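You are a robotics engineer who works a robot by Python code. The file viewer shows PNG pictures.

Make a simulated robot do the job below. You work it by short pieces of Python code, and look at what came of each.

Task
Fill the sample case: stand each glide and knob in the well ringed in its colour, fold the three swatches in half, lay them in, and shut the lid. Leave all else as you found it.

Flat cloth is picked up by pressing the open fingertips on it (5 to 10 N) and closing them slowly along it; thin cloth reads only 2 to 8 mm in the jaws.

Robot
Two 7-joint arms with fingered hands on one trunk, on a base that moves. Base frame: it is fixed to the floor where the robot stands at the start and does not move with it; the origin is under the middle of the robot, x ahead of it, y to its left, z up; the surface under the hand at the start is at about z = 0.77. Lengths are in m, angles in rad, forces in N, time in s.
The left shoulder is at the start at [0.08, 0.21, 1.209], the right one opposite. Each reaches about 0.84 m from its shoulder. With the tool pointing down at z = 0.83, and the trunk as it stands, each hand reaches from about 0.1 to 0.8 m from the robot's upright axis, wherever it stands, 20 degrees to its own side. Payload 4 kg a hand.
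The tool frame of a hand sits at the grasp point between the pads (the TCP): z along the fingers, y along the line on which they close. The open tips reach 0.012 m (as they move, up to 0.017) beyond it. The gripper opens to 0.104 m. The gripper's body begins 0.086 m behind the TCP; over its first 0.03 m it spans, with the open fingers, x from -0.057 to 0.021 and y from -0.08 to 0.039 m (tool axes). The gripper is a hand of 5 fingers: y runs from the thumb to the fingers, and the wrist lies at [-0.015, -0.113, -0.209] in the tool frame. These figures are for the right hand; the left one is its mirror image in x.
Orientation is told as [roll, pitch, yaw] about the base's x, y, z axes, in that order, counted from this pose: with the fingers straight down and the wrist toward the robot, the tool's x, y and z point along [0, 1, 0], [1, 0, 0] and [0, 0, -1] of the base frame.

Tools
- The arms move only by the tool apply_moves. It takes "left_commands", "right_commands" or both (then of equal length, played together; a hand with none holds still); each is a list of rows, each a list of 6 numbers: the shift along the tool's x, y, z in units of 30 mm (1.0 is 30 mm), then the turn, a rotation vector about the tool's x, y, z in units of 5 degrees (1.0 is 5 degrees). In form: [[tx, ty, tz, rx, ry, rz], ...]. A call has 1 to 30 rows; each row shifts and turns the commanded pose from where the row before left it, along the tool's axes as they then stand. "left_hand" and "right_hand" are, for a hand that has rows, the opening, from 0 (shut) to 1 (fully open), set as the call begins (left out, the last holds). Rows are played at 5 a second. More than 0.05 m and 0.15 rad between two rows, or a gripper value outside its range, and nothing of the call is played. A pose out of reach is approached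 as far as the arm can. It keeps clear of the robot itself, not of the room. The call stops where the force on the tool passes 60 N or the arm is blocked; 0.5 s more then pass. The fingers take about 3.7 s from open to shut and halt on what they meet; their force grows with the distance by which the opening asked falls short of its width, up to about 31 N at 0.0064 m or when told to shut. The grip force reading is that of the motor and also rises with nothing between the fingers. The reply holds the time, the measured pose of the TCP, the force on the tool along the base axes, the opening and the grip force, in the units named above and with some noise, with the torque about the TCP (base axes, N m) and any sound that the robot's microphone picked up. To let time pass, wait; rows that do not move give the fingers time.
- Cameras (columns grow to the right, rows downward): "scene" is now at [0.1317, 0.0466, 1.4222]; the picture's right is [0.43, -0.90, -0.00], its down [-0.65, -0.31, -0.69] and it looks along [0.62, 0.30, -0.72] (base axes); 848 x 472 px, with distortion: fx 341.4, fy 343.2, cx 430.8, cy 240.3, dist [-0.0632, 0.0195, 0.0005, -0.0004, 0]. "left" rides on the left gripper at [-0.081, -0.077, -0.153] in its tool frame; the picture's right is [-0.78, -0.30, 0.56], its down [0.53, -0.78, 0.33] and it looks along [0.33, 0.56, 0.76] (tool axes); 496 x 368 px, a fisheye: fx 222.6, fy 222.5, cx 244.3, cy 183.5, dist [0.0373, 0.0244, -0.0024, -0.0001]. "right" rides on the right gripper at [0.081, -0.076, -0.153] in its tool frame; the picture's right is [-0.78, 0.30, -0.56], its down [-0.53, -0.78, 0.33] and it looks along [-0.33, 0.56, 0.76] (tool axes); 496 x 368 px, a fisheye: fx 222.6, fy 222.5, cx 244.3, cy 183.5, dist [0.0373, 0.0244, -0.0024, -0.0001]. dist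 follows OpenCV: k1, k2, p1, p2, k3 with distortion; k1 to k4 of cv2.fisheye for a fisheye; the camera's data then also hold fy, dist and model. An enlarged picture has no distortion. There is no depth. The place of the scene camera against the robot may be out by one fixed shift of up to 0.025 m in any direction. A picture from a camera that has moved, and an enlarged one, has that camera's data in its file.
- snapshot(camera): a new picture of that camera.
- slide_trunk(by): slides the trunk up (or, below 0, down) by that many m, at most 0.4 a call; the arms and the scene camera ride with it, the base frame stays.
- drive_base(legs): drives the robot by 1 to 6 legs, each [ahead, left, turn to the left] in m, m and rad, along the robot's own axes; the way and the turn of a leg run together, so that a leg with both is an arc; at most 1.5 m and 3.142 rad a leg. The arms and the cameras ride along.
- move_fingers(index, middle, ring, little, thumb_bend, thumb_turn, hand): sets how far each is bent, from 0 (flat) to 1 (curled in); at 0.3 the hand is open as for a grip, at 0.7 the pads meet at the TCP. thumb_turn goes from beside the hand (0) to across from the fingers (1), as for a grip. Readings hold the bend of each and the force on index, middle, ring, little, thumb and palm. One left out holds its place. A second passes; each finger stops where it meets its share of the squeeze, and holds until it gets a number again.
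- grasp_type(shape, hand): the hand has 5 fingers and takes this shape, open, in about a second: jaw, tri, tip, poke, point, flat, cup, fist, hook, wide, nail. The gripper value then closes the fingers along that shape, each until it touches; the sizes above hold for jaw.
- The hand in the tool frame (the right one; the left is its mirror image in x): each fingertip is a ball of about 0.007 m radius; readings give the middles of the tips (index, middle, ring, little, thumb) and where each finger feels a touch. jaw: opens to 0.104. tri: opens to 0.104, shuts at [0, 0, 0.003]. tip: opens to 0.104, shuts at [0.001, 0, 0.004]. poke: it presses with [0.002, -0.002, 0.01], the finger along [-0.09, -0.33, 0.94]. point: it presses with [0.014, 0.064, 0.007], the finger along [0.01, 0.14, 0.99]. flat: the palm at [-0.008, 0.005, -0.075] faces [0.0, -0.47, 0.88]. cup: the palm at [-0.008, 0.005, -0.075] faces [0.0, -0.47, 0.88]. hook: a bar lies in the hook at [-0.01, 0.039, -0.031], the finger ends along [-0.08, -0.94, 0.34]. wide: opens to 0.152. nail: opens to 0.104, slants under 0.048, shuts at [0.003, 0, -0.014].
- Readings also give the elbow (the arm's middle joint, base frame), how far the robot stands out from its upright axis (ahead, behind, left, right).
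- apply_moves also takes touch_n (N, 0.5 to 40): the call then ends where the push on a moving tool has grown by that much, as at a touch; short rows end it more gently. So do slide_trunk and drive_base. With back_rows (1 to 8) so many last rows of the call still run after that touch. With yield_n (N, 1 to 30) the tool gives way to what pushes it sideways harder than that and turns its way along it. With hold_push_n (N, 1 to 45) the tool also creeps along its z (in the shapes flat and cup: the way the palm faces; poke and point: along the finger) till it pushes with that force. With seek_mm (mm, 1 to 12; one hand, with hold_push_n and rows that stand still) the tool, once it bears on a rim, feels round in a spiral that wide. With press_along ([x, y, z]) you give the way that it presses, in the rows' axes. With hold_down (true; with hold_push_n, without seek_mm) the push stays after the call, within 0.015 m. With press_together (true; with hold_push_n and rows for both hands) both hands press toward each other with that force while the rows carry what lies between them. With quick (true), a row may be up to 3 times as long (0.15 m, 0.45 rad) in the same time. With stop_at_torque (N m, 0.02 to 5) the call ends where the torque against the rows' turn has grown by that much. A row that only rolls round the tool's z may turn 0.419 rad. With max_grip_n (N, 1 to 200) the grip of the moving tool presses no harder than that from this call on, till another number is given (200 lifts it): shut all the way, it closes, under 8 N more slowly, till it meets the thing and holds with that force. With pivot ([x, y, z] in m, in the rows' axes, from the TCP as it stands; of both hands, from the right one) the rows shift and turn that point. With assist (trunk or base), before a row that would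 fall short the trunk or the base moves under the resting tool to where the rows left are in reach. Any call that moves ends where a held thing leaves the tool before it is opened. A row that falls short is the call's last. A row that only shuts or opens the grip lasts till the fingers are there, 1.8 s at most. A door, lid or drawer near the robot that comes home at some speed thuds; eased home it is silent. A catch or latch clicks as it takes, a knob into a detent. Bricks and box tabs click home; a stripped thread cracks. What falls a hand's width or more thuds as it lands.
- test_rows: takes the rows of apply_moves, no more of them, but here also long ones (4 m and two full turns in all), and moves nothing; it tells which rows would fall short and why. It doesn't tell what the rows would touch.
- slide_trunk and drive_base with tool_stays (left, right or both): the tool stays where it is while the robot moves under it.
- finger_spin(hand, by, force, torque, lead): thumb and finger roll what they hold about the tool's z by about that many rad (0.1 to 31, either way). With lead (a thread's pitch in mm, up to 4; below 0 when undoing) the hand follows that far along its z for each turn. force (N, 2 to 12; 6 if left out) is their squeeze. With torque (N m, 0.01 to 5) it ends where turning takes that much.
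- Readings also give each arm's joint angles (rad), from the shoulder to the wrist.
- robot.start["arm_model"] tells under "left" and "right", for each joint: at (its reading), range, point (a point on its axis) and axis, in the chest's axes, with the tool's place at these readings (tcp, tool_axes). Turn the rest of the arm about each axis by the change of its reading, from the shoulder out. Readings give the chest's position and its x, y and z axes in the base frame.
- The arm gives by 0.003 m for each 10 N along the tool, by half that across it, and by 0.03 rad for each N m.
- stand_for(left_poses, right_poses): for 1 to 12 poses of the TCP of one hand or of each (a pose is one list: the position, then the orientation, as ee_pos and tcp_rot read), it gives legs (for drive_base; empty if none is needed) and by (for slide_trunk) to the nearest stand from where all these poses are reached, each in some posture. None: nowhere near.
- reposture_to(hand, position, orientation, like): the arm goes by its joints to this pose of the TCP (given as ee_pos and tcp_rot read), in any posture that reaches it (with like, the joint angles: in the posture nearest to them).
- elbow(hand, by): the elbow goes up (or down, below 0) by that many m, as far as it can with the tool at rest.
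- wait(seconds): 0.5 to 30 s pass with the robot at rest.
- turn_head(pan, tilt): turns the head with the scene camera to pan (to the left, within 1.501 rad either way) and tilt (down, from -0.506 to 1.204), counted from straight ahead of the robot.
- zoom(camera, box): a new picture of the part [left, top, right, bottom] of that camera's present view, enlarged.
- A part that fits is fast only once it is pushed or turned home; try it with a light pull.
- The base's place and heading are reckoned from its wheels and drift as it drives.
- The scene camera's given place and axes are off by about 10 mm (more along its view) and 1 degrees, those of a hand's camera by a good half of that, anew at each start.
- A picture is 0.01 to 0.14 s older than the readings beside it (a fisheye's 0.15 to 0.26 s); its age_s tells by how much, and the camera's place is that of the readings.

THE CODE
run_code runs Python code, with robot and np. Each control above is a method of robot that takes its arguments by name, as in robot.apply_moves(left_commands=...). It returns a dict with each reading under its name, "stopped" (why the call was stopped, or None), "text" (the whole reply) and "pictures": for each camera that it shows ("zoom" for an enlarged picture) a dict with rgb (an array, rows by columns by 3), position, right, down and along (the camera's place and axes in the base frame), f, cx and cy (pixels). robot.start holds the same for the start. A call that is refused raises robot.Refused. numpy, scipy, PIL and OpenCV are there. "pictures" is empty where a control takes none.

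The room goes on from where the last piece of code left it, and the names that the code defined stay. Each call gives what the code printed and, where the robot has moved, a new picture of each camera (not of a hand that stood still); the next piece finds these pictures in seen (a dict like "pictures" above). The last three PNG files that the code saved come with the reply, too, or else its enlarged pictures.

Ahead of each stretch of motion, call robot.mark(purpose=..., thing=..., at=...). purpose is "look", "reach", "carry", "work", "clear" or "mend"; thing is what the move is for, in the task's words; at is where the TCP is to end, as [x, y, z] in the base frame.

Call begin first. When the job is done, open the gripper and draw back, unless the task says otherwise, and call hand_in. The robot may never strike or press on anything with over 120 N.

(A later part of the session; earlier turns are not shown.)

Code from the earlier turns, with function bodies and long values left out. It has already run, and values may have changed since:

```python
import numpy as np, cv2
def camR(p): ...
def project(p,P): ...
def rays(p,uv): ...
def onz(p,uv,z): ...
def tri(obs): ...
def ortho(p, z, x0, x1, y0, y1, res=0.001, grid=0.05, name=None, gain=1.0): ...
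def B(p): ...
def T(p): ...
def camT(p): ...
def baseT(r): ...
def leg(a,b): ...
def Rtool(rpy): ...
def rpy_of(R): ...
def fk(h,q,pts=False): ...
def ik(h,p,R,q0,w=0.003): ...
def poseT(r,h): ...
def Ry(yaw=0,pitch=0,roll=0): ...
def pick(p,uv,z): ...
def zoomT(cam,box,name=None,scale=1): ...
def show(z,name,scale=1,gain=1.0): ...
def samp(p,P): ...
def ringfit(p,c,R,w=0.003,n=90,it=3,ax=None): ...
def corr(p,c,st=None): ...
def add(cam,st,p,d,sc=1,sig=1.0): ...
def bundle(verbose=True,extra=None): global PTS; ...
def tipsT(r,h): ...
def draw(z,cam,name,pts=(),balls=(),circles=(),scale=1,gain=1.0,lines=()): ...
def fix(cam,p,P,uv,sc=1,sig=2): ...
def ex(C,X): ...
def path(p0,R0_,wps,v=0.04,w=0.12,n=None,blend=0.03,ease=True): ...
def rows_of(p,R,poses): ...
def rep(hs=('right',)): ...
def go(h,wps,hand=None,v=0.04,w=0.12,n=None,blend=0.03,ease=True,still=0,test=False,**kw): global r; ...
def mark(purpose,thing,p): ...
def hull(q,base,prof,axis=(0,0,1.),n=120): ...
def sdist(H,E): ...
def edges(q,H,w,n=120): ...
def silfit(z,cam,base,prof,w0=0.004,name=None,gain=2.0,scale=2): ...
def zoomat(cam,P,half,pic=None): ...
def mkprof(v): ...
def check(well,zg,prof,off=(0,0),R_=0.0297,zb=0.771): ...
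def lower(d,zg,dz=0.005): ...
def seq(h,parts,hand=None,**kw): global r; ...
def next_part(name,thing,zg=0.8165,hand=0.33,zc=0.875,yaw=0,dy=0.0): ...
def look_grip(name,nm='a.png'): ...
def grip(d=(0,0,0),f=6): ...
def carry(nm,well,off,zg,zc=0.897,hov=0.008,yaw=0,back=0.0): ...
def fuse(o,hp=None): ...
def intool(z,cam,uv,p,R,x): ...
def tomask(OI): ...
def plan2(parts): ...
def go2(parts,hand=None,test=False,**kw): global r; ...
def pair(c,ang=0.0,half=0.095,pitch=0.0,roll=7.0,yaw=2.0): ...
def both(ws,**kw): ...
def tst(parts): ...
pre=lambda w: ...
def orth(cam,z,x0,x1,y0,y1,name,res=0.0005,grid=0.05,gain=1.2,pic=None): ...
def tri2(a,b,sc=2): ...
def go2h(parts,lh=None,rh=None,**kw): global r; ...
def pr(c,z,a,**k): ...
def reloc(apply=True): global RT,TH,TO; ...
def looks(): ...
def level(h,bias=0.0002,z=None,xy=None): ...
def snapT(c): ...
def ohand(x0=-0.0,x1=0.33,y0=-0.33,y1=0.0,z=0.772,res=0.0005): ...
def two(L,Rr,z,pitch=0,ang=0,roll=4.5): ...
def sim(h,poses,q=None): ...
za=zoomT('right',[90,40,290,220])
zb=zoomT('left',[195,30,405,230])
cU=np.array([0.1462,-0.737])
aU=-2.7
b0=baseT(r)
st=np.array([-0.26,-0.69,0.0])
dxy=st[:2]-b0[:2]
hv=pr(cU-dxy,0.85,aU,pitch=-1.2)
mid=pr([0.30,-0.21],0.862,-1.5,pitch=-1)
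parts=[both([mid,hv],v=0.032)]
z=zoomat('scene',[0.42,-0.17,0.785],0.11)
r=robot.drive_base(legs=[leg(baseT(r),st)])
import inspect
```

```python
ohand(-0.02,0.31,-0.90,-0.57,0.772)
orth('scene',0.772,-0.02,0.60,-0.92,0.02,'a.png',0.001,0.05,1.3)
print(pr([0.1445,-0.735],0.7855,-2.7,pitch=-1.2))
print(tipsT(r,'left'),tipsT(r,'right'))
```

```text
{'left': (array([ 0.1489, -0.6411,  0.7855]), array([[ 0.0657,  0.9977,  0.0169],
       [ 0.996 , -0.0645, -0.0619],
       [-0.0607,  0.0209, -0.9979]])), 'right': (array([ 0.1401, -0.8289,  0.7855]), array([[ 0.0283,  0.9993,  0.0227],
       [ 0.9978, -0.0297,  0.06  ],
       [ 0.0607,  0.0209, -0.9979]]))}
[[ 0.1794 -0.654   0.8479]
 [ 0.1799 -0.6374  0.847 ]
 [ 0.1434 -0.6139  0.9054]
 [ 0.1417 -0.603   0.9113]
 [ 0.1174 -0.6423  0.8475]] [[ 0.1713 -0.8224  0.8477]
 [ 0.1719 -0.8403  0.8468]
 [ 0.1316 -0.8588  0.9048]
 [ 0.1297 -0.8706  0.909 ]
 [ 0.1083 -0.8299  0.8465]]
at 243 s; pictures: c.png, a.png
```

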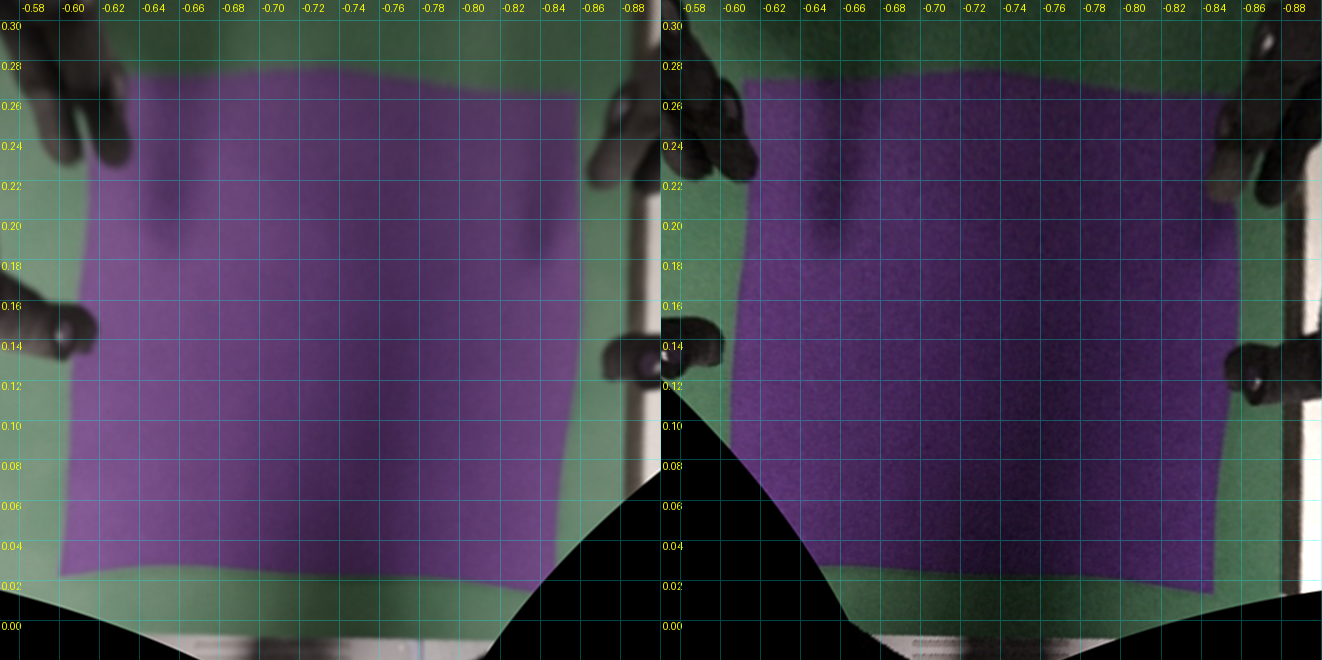

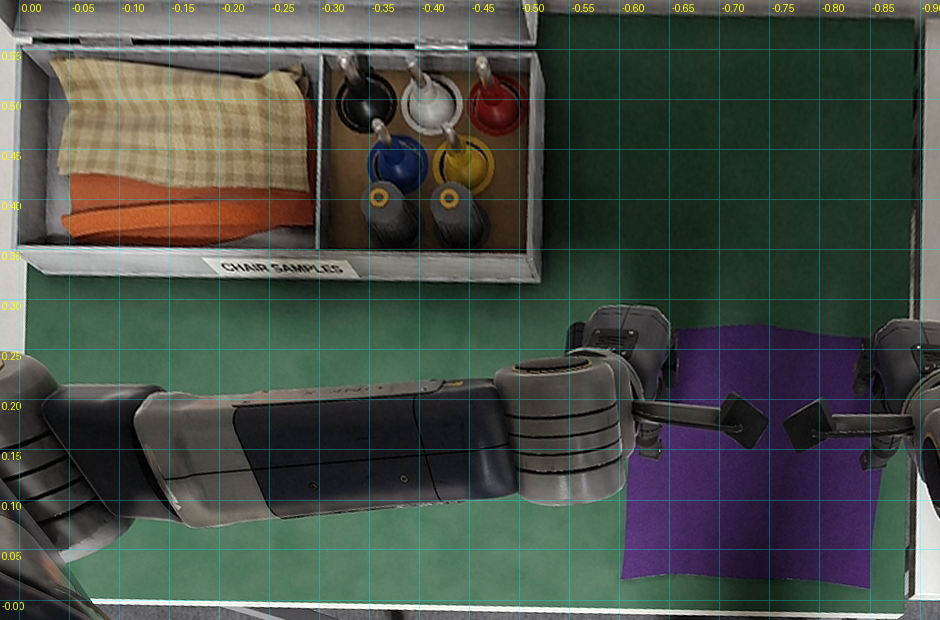

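```python
cU=[0.1442,-0.7338]; aU=-3.0
w=pr(cU,0.7855,aU,pitch=-1.2)
mark('reach','purple swatch',w['right'][0])
go2h([both([w],n=9)])
print(tipsT(r,'left')[[0,1,4]],tipsT(r,'right')[[0,1,4]])
mark('work','purple swatch',w['right'][0])
go2h([6],hold_push_n=9)
print(tipsT(r,'left')[[0,1,4]],tipsT(r,'right')[[0,1,4]])
go2h([6],lh=0.2,rh=0.2,hold_push_n=9)
print(r['stopped'])
go2h([4],lh=0,rh=0,hold_push_n=4,max_grip_n=200)
print(r['stopped'])
print(tipsT(r,'left')[[0,1,4]],tipsT(r,'right')[[0,1,4]])
looks(); ohand(-0.02,0.31,-0.90,-0.57,0.772)
```

```text
t 245.6 stopped None []
left [ 0.1499 -0.6402  0.7847] [-3.6 -1.  -4. ] F [0.8 0.5 0.2] w 0.0477 g 0.2 [0.1, 0.0, 0.1, 0.0, 0.1, 0.0] q [ 0.69  0.86 -2.12  1.71  0.04 -1.12  1.59]
right [ 0.1393 -0.8292  0.7854] [ 3.4 -1.2 -1.9] F [-2.2 -0.7 -1.2] w 0.0479 g 0.0 [0.0, 0.0, 0.0, 0.0, 0.1, 0.0] q [-0.58 -0.26  0.28  1.83 -0.13 -0.93  0.43]
["left joints allow a turn about the tool's z of: [6.283, -2.094]", "right joints allow a turn about the tool's z of: [3.491, -2.269]"]
[[ 0.1803 -0.6506  0.7812]
 [ 0.1808 -0.634   0.7803]
 [ 0.1184 -0.6389  0.7808]] [[ 0.1704 -0.8203  0.7828]
 [ 0.171  -0.8382  0.7819]
 [ 0.1074 -0.8276  0.7816]]
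t 247.3 stopped None []
left [ 0.1502 -0.6404  0.7832] [-3.6 -0.9 -3.9] F [ 0.7  1.3 10.2] w 0.047 g 0.0 [0.0, 0.1, 0.1, 0.0, 0.0, 0.0] q [ 0.68  0.85 -2.11  1.7   0.04 -1.11  1.58]
right [ 0.1398 -0.828   0.7826] [ 3.4 -1.1 -1.8] F [-3.7 -3.5  8.9] w 0.0482 g 0.0 [0.0, 0.0, 0.0, 0.1, 0.0, 0.0] q [-0.58 -0.26  0.28  1.82 -0.13 -0.93  0.43]
["left joints allow a turn about the tool's z of: [6.283, -2.094]", "right joints allow a turn about the tool's z of: [3.491, -2.269]"]
[[ 0.1806 -0.6507  0.7797]
 [ 0.1811 -0.6349  0.7792]
 [ 0.1186 -0.6391  0.7793]] [[ 0.1709 -0.819   0.78  ]
 [ 0.1698 -0.8376  0.779 ]
 [ 0.1069 -0.8272  0.7798]]
t 248.7 stopped stopped in row 1 (right hand): the held thing left the tool; the commanded pose is now the measured one []
left [ 0.1504 -0.6407  0.7826] [-3.7 -0.9 -4. ] F [ 2.  -1.7  4.4] w 0.0109 g 28.0 [0.0, 0.1, 0.0, 0.0, 0.0, 0.1] q [ 0.69  0.85 -2.11  1.7   0.04 -1.11  1.58]
right [ 0.1388 -0.8282  0.7791] [ 3.4 -1.  -1.9] F [-0.6 -1.7  0. ] w 0.012 g 28.8 [0.0, 0.0, 0.0, 0.1, 0.0, 0.1] q [-0.58 -0.26  0.28  1.81 -0.14 -0.92  0.44]
["left joints allow a turn about the tool's z of: [6.283, -2.094]", "right joints allow a turn about the tool's z of: [3.316, -2.269]", 'stopped in row 1 (right hand): the held thing left the tool; the commanded pose is now the measured one']
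stopped in row 1 (right hand): the held thing left the tool; the commanded pose is now the measured one
t 250.8 stopped None []
left [ 0.1491 -0.6424  0.7866] [-3.8 -0.9 -4.1] F [ 1.3 -2.7  2.9] w 0.0 g 30.5 [0.0, 0.1, 0.1, 0.0, 0.0, 0.0] q [ 0.69  0.85 -2.11  1.72  0.04 -1.12  1.58]
right [ 0.1397 -0.8276  0.7815] [ 3.5 -1.2 -1.8] F [-0.9  2.4  4.4] w 0.0 g 31.3 [0.1, 0.0, 0.1, 0.1, 0.0, 0.1] q [-0.58 -0.26  0.28  1.81 -0.14 -0.92  0.44]
["left joints allow a turn about the tool's z of: [6.283, -2.094]", "right joints allow a turn about the tool's z of: [3.316, -2.269]"]
None
[[ 0.1506 -0.6521  0.7829]
 [ 0.1434 -0.6326  0.7888]
 [ 0.1569 -0.6427  0.7899]] [[ 0.1419 -0.8187  0.7779]
 [ 0.1382 -0.8354  0.7776]
 [ 0.1391 -0.8278  0.7792]]
at 251 s; pictures: scene, right, left, a.png, b.png, c.png
```

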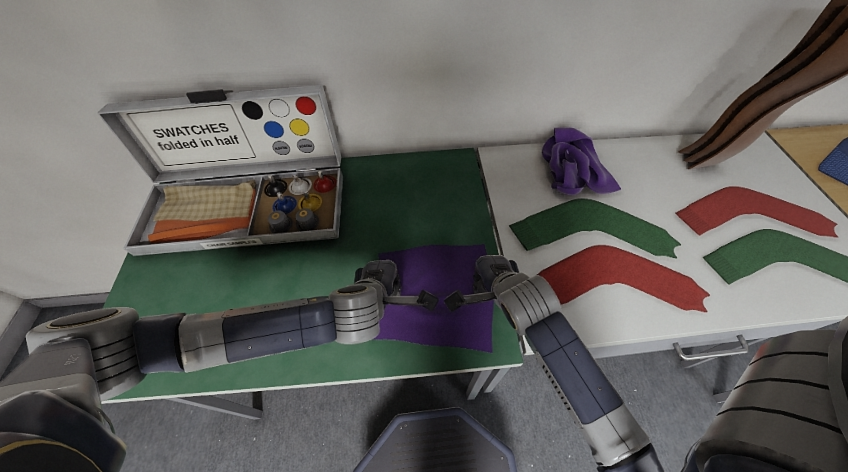

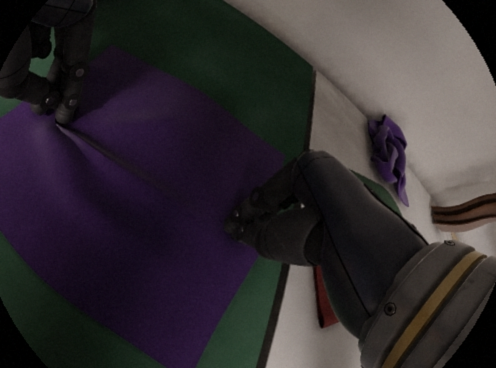

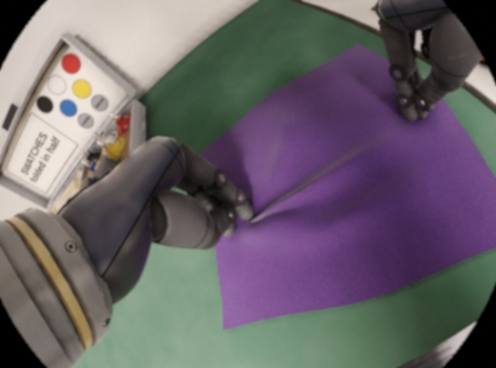

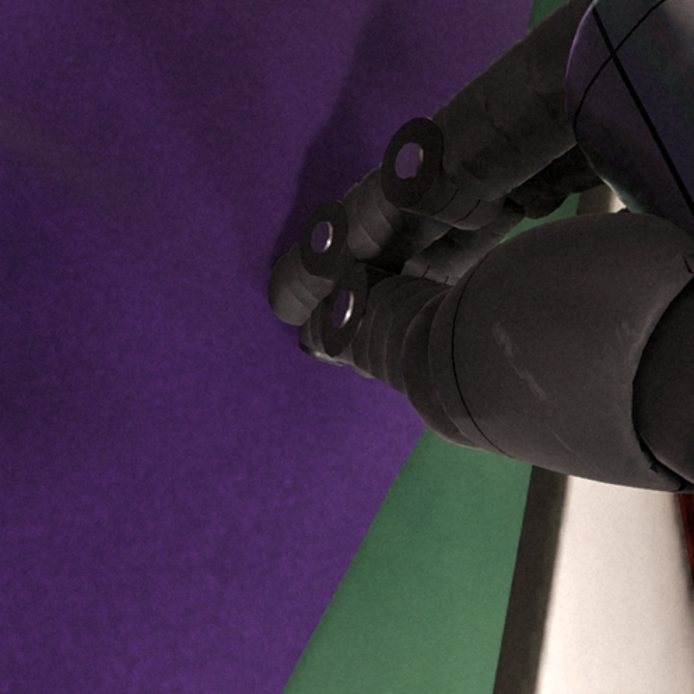

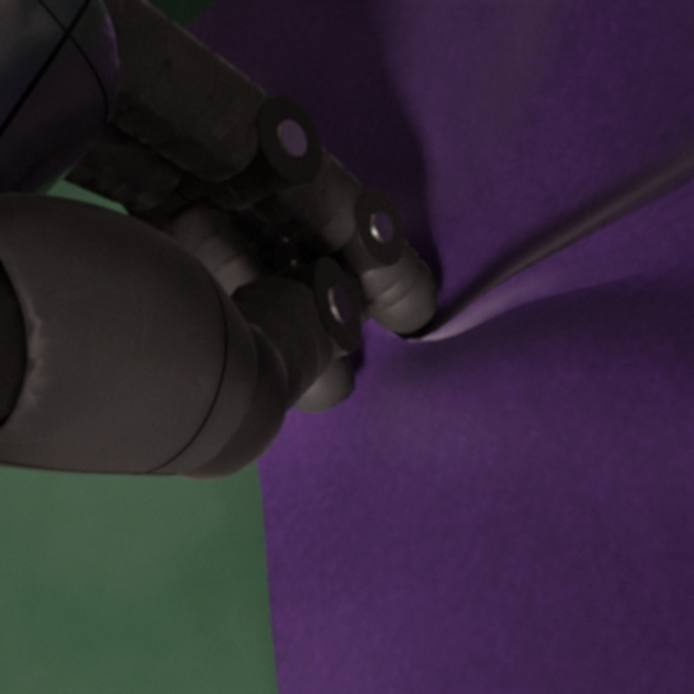

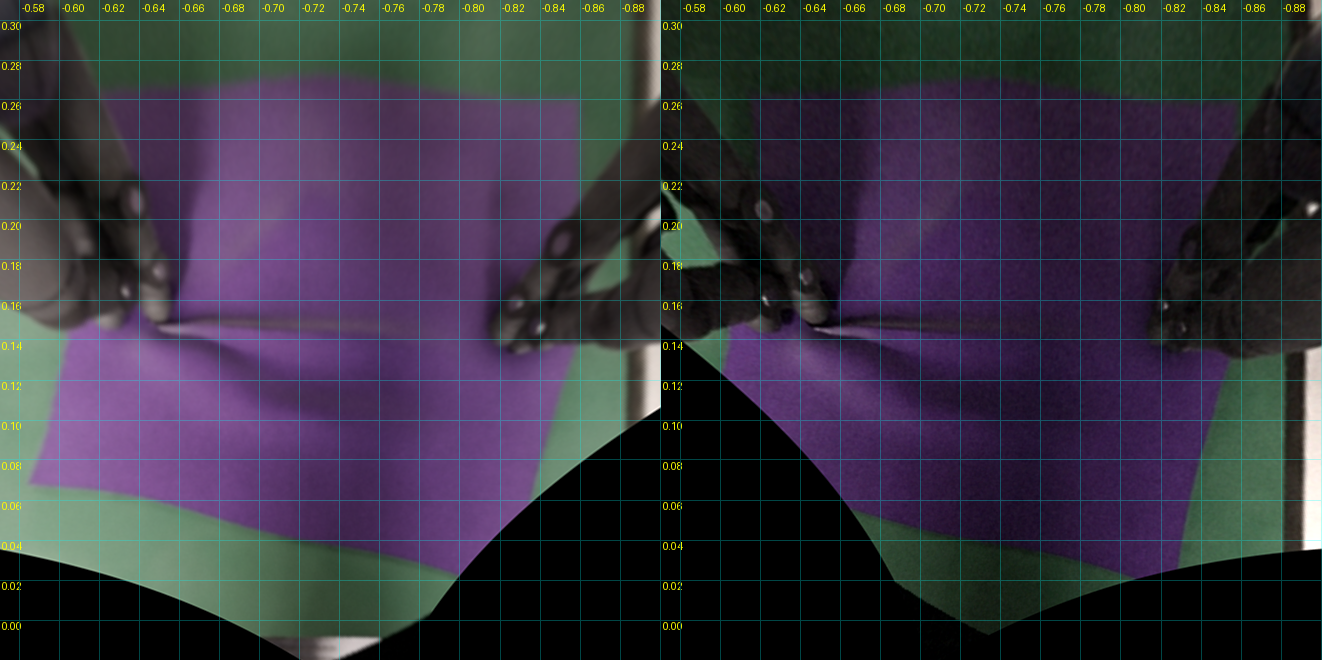

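```python
mark('mend','purple swatch',poseT(r,'right')[0])
go2h([8],lh=0.52,rh=0.52,hold_push_n=5)
print(r['stopped'])
print(tipsT(r,'left')[[0,1,4]],tipsT(r,'right')[[0,1,4]])
looks(); ohand(-0.02,0.31,-0.90,-0.57,0.772)
```

```text
t 254.9 stopped None []
left [ 0.1491 -0.64    0.7829] [-3.5 -0.9 -4. ] F [0.5 1.9 4.7] w 0.0529 g 0.1 [0.0, 0.1, 0.0, 0.0, 0.0, 0.0] q [ 0.69  0.85 -2.12  1.7   0.04 -1.12  1.58]
right [ 0.14   -0.8271  0.782 ] [ 3.5 -1.  -1.8] F [ 1.  -0.7  6.8] w 0.0564 g 0.1 [0.0, 0.0, 0.1, 0.0, 0.0, 0.0] q [-0.58 -0.26  0.28  1.81 -0.13 -0.93  0.43]
["left joints allow a turn about the tool's z of: [6.283, -2.094]", "right joints allow a turn about the tool's z of: [3.316, -2.269]"]
None
[[ 0.1825 -0.6515  0.7795]
 [ 0.1838 -0.634   0.778 ]
 [ 0.1149 -0.6379  0.7795]] [[ 0.174  -0.8182  0.7788]
 [ 0.1738 -0.8369  0.7795]
 [ 0.1024 -0.8259  0.7781]]
at 255 s; pictures: scene, right, left, a.png, b.png, c.png
```

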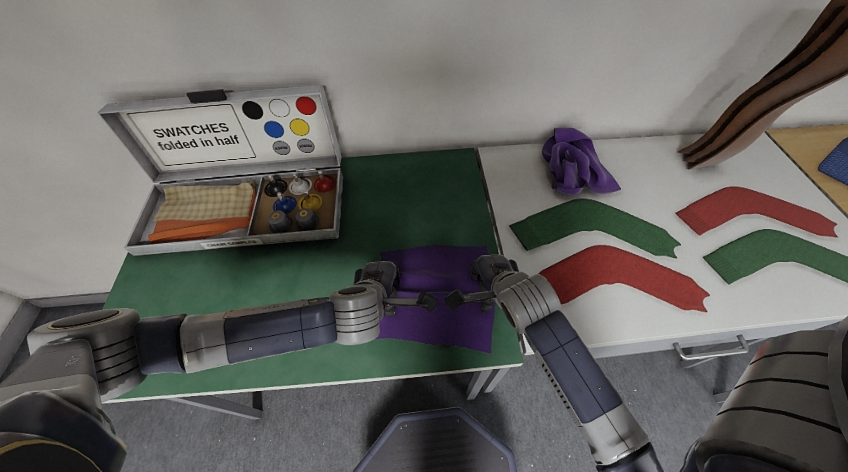

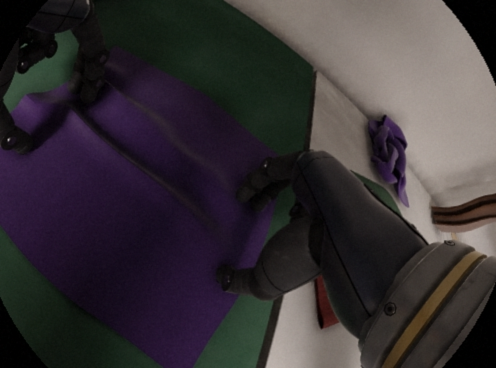

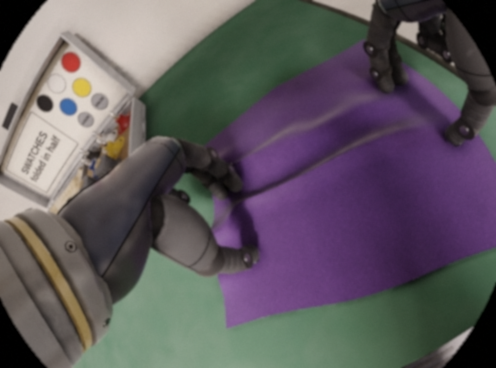

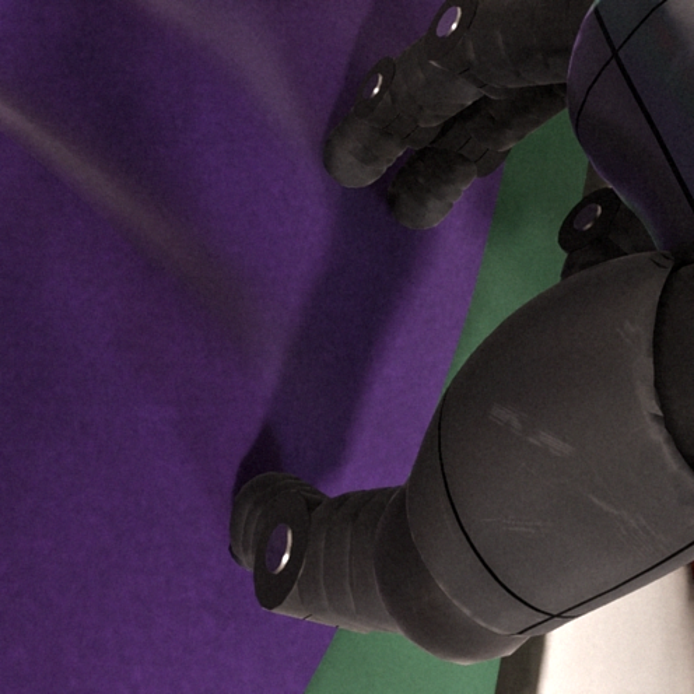

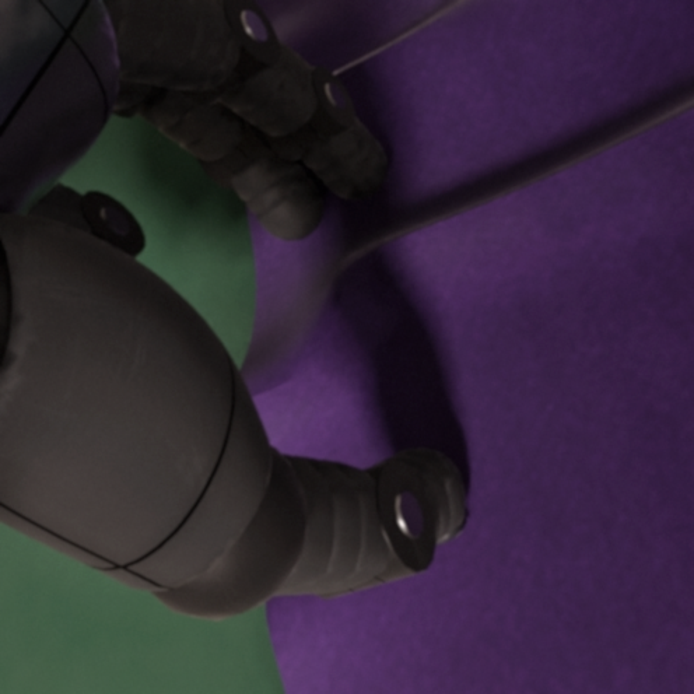

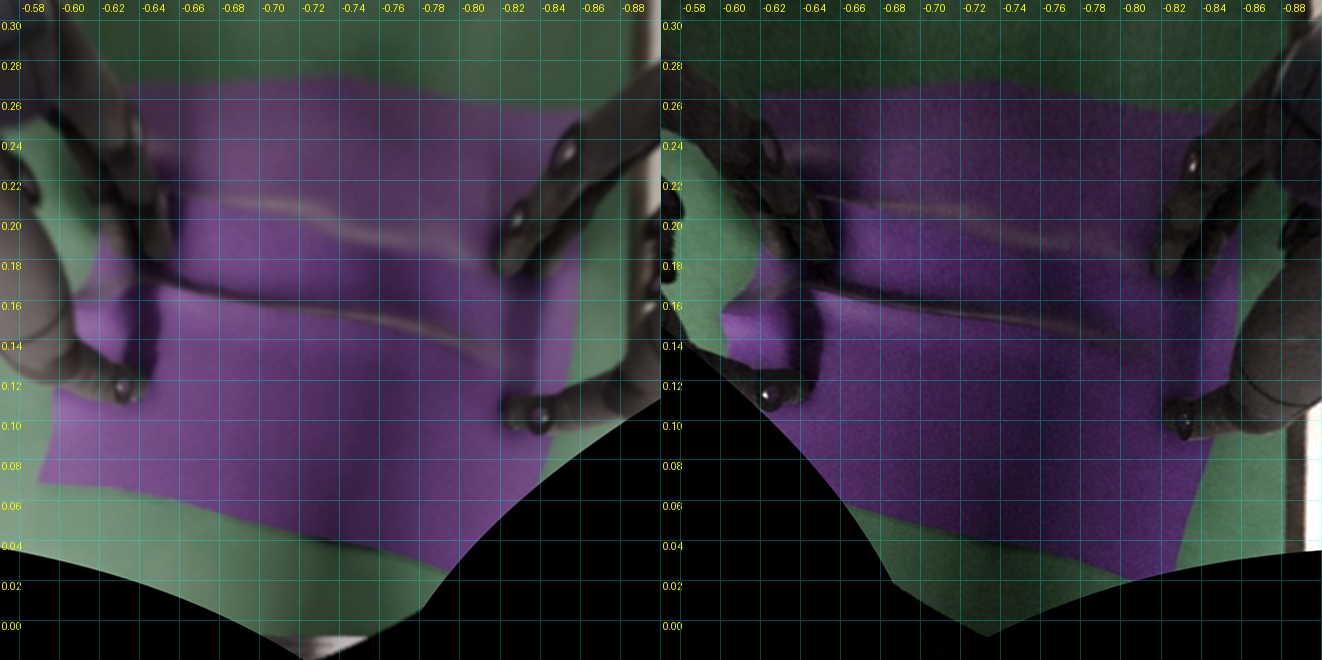

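```python
mark('mend','purple swatch',poseT(r,'right')[0])
r=robot.apply_moves(right_commands=[[0]*6]*3,right_hand=0.40,hold_push_n=8); rep(('left','right'))
print(tipsT(r,'right')[[0,1,4]])
looks(); ohand(-0.02,0.31,-0.90,-0.57,0.772)
```

```text
t 261.0 stopped None []
left [ 0.1493 -0.6402  0.7829] [-3.5 -1.  -4. ] F [1.5 0.6 3.2] w 0.0539 g 0.0 [0.0, 0.1, 0.0, 0.0, 0.0, 0.0] q [ 0.69  0.85 -2.12  1.7   0.04 -1.12  1.58]
right [ 0.1397 -0.8274  0.7822] [ 3.5 -1.1 -1.9] F [-1.4 -0.5  9.3] w 0.0531 g 0.0 [0.0, 0.1, 0.0, 0.1, 0.0, 0.0] q [-0.58 -0.26  0.28  1.82 -0.13 -0.92  0.44]
["right joints allow a turn about the tool's z of: [3.316, -2.269]"]
[[ 0.1737 -0.8186  0.779 ]
 [ 0.1732 -0.8375  0.7784]
 [ 0.1047 -0.8258  0.7783]]
at 261 s; pictures: scene, right, a.png, b.png, c.png
```

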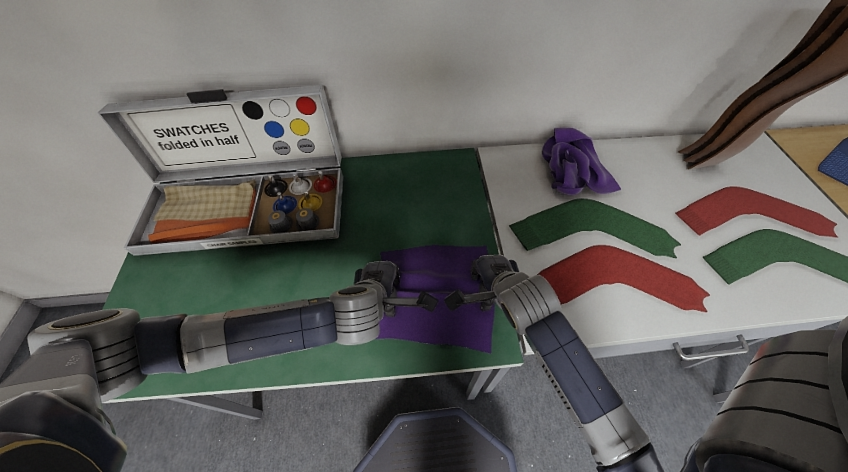

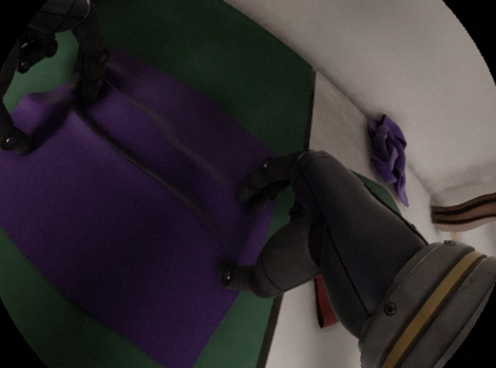

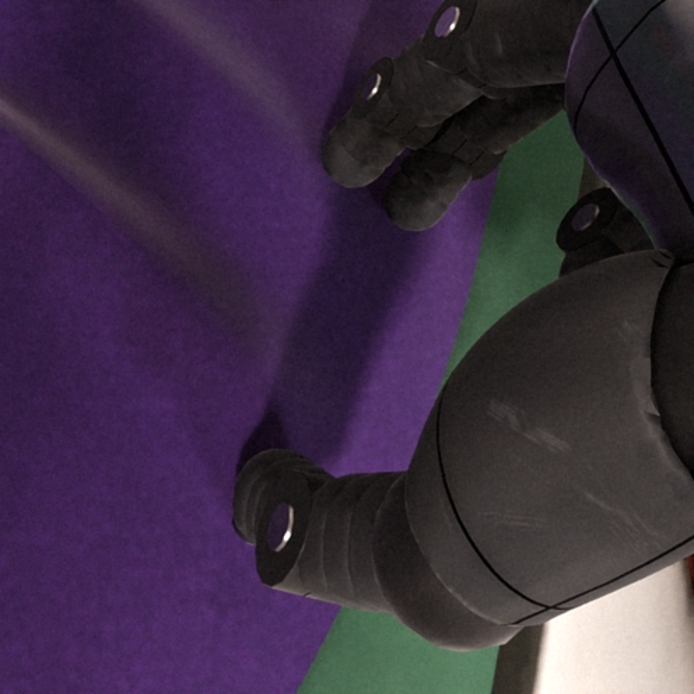

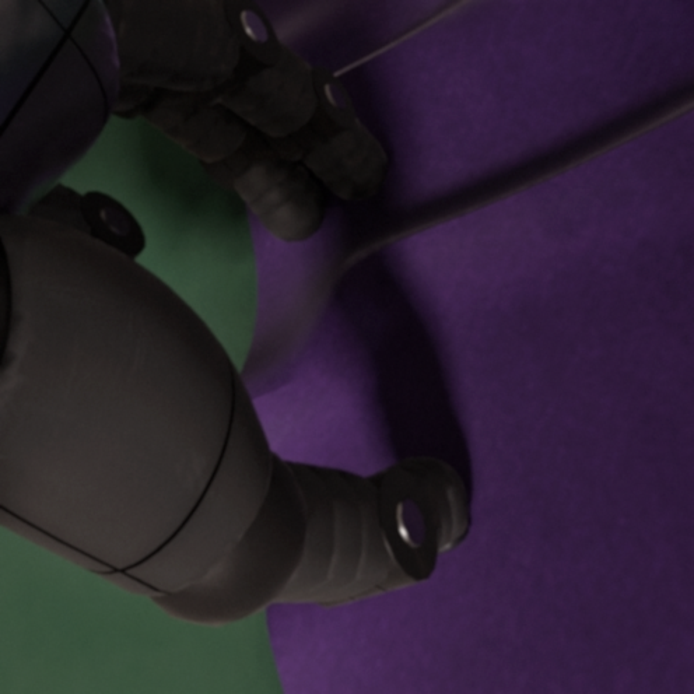

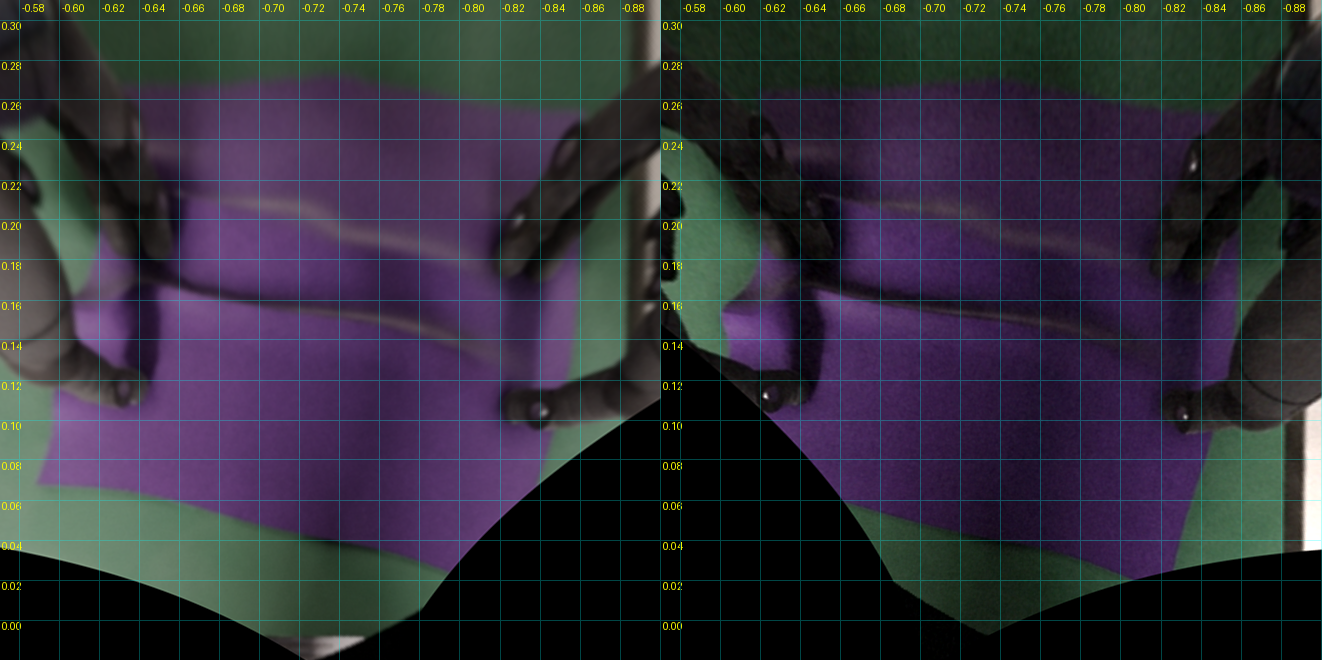

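```python
r=robot.apply_moves(right_commands=[[0]*6]*6,right_hand=0.28,hold_push_n=5); rep(('left','right'))
print(tipsT(r,'right')[[0,1,4]])
looks(); ohand(-0.02,0.31,-0.90,-0.57,0.772)
```

```text
t 267.5 stopped None []
left [ 0.1493 -0.6403  0.7828] [-3.6 -0.9 -4. ] F [0.9 1.  4. ] w 0.0542 g 0.0 [0.1, 0.0, 0.0, 0.0, 0.0, 0.1] q [ 0.69  0.85 -2.12  1.7   0.04 -1.12  1.58]
right [ 0.1397 -0.8269  0.7823] [ 3.5 -1.1 -1.8] F [1.  0.3 5.8] w 0.0545 g 0.0 [0.0, 0.0, 0.0, 0.0, 0.1, 0.0] q [-0.58 -0.26  0.27  1.82 -0.14 -0.92  0.44]
["right joints allow a turn about the tool's z of: [3.316, -2.269]"]
[[ 0.1738 -0.818   0.7791]
 [ 0.1737 -0.8373  0.7784]
 [ 0.1047 -0.8254  0.7784]]
at 268 s; pictures: scene, a.png, b.png, c.png
```

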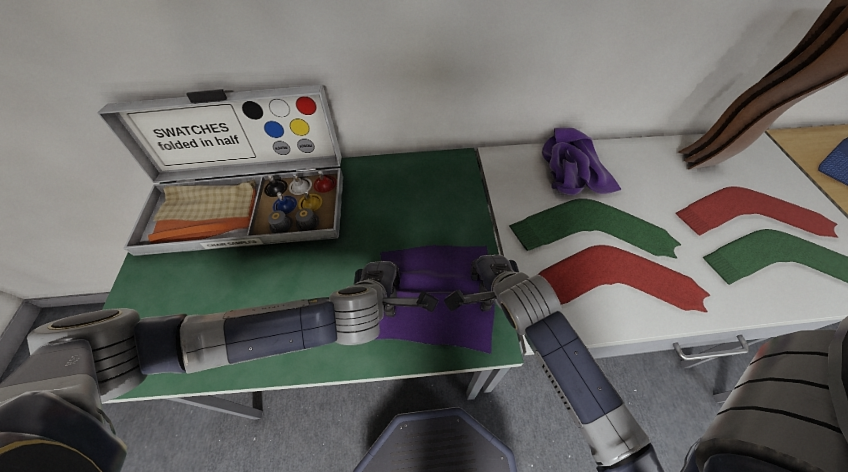

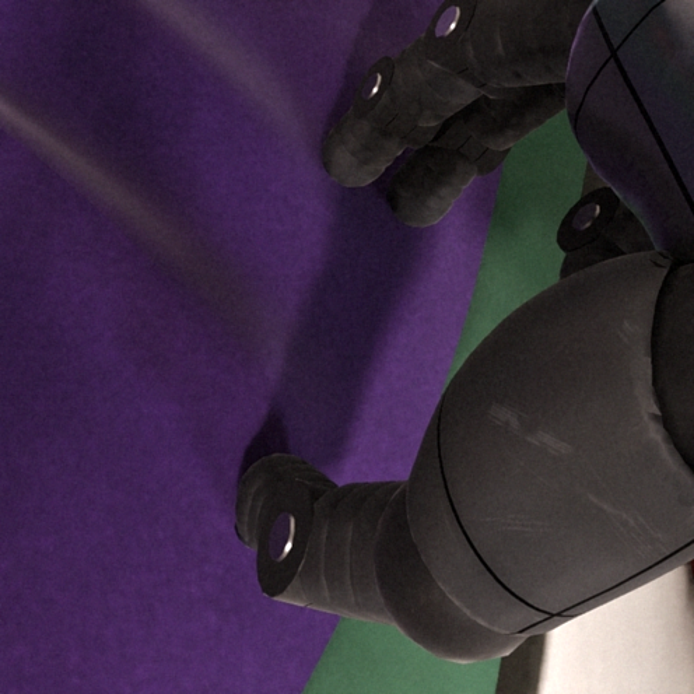

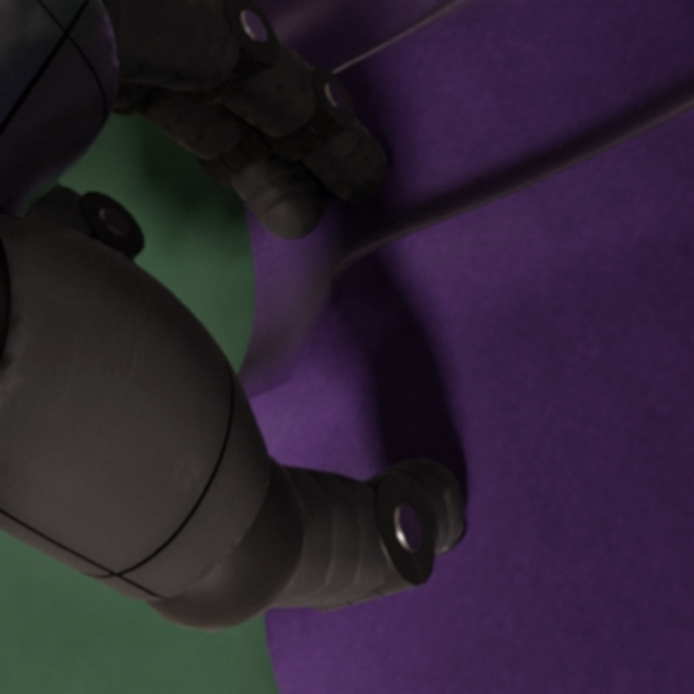

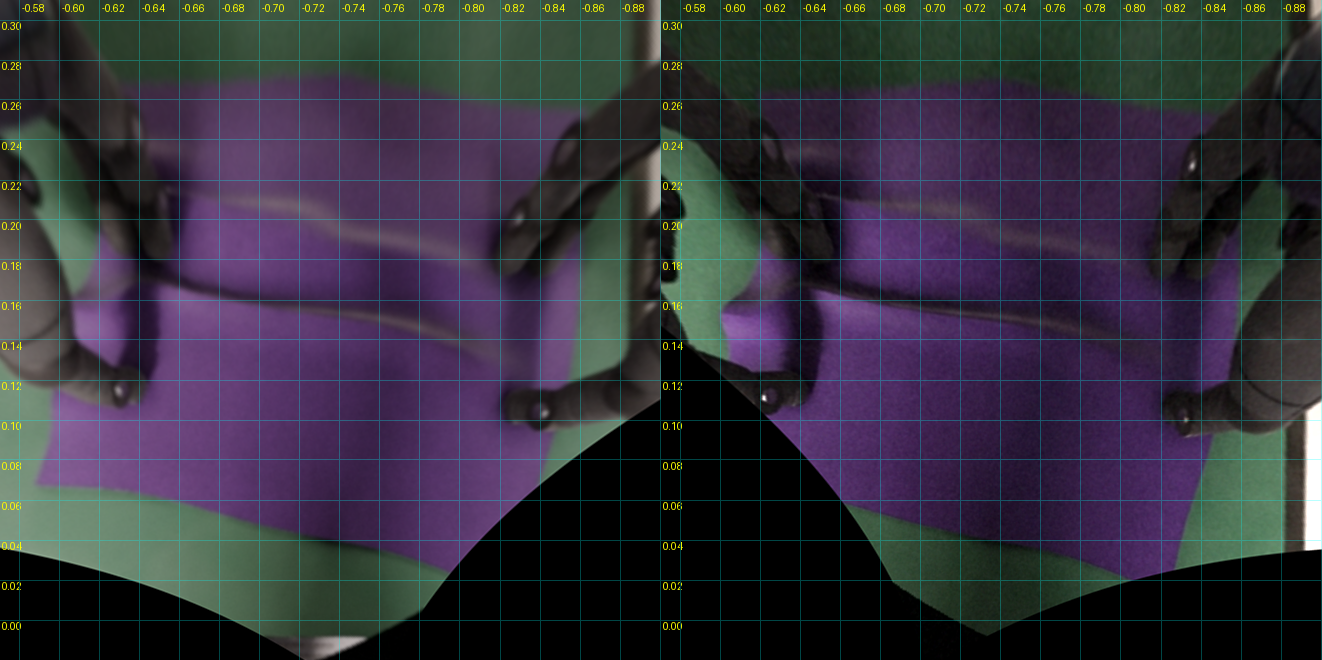

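```python
print(r['text'])
print({k:v for k,v in r.items() if k not in('text','pictures')}.keys())
```

```text
clock: 267.5
left_ee_pos: [0.9248, -0.3694, 0.7828]
left_tcp_rot: [-0.063, -0.016, 1.033]
left_wrist_force: [-0.5, 1.3, 4.0]
left_mean force: [-0.34, 1.61, 2.86]
left_ft_torque: [-0.23, -0.02, -0.04]
left_width: 0.0542
left_grip_force: 0.0
left_shape: tri
left_bend: [0.49, 0.49, 0.95, 0.96, 0.49, 1.0]
left_finger forces: [0.1, 0.0, 0.0, 0.0, 0.0, 0.1]
left_fingertips: [[-0.0088, 0.0341, 0.0045], [0.0088, 0.0341, 0.0049], [0.0253, -0.0072, -0.0547], [0.0366, -0.0081, -0.061], [-0.0004, -0.0353, 0.0027]]
left_joint angles: [0.688, 0.846, -2.115, 1.705, 0.035, -1.117, 1.581]
left_elbow: [0.563, -0.369, 1.064]
right_ee_pos: [1.0871, -0.4621, 0.7823]
right_tcp_rot: [0.061, -0.019, 1.072]
right_wrist_force: [0.2, 1.0, 5.8]
right_mean force: [0.22, 1.14, 4.55]
right_ft_torque: [0.24, 0.25, -0.13]
right_width: 0.0545
right_grip_force: 0.0
right_shape: tri
right_bend: [0.49, 0.49, 0.95, 0.96, 0.49, 1.0]
right_finger forces: [0.0, 0.0, 0.0, 0.0, 0.1, 0.0]
right_fingertips: [[0.0097, 0.0337, 0.0044], [-0.0096, 0.0342, 0.004], [-0.0244, -0.007, -0.0544], [-0.036, -0.0081, -0.0617], [0.0002, -0.0351, 0.0033]]
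right_joint angles: [-0.578, -0.26, 0.272, 1.817, -0.136, -0.923, 0.435]
right_elbow: [1.01, -0.876, 0.97]
right joints allow a turn about the tool's z of: [3.316, -2.269]
trunk travel left (down, up): [-0.629, 0.211]
robot x, y, heading: [0.7817, -0.7558, 1.105]
stands out: [0.48, 0.27, 0.43, 0.32]
chest position: [0.7817, -0.7559, 1.2548]
chest axes: [[0.451, 0.8925, -0.001], [-0.8925, 0.451, -0.0005], [0.0, 0.0011, 1.0]]
head pan, tilt: [-0.099, 0.998]
dict_keys(['stopped', 'clock', 'left_ee_pos', 'left_tcp_rot', 'left_wrist_force', 'left_mean force', 'left_ft_torque', 'left_width', 'left_grip_force', 'left_shape', 'left_bend', 'left_finger forces', 'left_fingertips', 'left_joint angles', 'left_elbow', 'right_ee_pos', 'right_tcp_rot', 'right_wrist_force', 'right_mean force', 'right_ft_torque', 'right_width', 'right_grip_force', 'right_shape', 'right_bend', 'right_finger forces', 'right_fingertips', 'right_joint angles', 'right_elbow', "right joints allow a turn about the tool's z of", 'trunk travel left (down, up)', 'robot x, y, heading', 'stands out', 'chest position', 'chest axes', 'head pan, tilt'])
at 268 s; pictures: none, as the robot has not moved
```

```python
r=robot.apply_moves(right_commands=[[0]*6]*6,right_hand=0.2,hold_push_n=8); rep(('left','right'))
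print(tipsT(r,'right')[[0,1,4]])
looks(); ohand(-0.02,0.31,-0.90,-0.57,0.772)
```

```text
t 273.9 stopped None []
left [ 0.1494 -0.6403  0.783 ] [-3.6 -0.9 -4. ] F [ 1.1 -0.4  2.9] w 0.0542 g 0.1 [0.0, 0.0, 0.1, 0.0, 0.1, 0.0] q [ 0.69  0.85 -2.11  1.7   0.04 -1.12  1.58]
right [ 0.1395 -0.8271  0.782 ] [ 3.5 -0.9 -1.8] F [-2.  -1.  10.3] w 0.0537 g 0.1 [0.0, 0.1, 0.0, 0.1, 0.0, 0.0] q [-0.58 -0.26  0.27  1.81 -0.13 -0.93  0.43]
["right joints allow a turn about the tool's z of: [3.316, -2.269]"]
[[ 0.1736 -0.8182  0.7787]
 [ 0.1735 -0.8375  0.778 ]
 [ 0.1045 -0.8256  0.7782]]
at 274 s; pictures: scene, a.png, b.png, c.png
```

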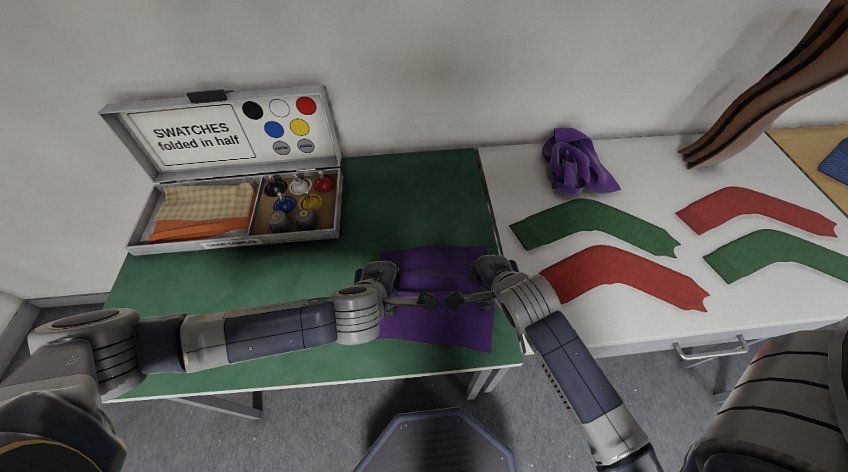

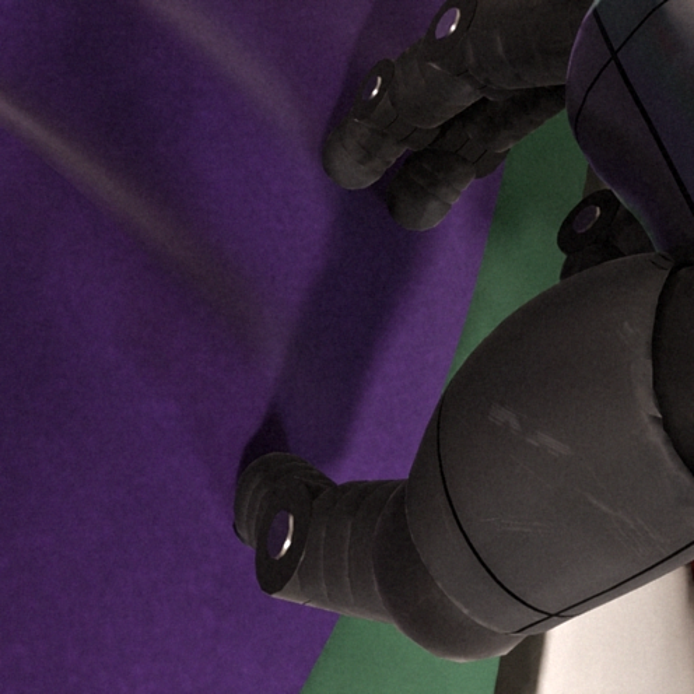

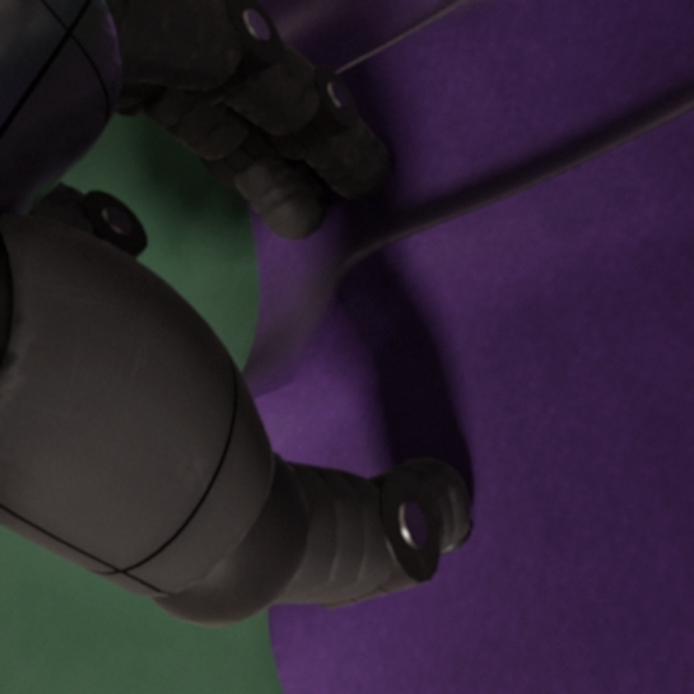

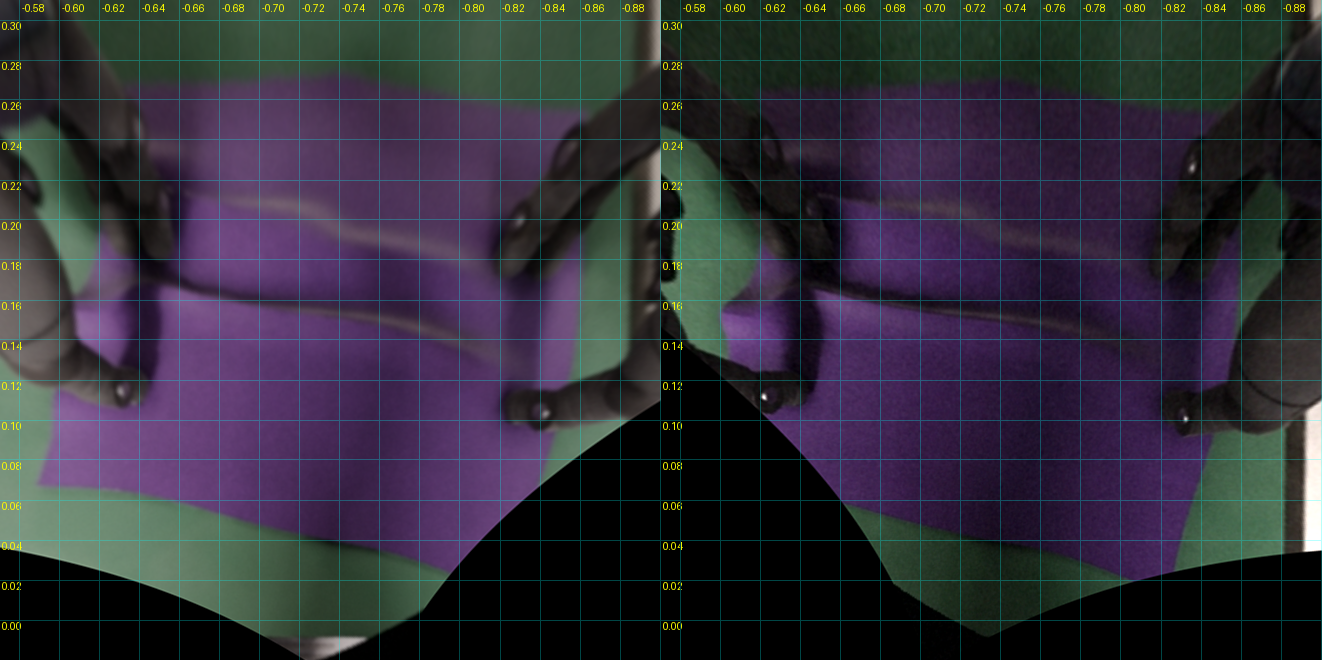

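```python
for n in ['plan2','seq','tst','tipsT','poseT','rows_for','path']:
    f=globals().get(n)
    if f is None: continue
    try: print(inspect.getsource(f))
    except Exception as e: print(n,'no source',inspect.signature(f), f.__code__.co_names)
z=zoomat('scene',[0.14,-0.735,0.772],0.16); show(z,'a.png',1.3,1.5)
orth('scene',0.772,-0.02,0.31,-0.90,-0.57,'b.png',0.0005,0.02,1.6)
```

```text
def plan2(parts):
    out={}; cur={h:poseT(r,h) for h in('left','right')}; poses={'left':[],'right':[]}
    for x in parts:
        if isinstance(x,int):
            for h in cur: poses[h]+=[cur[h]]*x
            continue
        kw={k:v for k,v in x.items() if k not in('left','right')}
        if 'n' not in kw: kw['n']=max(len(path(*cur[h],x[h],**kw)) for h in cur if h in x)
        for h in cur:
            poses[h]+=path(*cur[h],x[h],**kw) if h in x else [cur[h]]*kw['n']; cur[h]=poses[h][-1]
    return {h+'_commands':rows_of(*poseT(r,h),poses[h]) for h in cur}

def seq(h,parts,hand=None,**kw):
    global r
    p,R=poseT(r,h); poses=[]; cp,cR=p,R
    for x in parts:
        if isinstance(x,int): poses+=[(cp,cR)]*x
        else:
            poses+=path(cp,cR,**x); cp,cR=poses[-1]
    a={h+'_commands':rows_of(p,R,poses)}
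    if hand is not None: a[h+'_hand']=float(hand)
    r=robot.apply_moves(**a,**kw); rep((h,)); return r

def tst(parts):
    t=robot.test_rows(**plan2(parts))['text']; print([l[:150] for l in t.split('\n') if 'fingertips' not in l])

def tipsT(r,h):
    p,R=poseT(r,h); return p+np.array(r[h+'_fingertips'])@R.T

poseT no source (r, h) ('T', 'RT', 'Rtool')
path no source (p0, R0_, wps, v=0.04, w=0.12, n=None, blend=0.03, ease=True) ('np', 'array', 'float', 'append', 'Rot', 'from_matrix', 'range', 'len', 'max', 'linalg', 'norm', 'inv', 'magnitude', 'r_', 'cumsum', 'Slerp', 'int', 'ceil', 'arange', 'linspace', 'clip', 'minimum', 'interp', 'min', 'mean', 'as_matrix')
at 274 s; pictures: a.png, b.png
```

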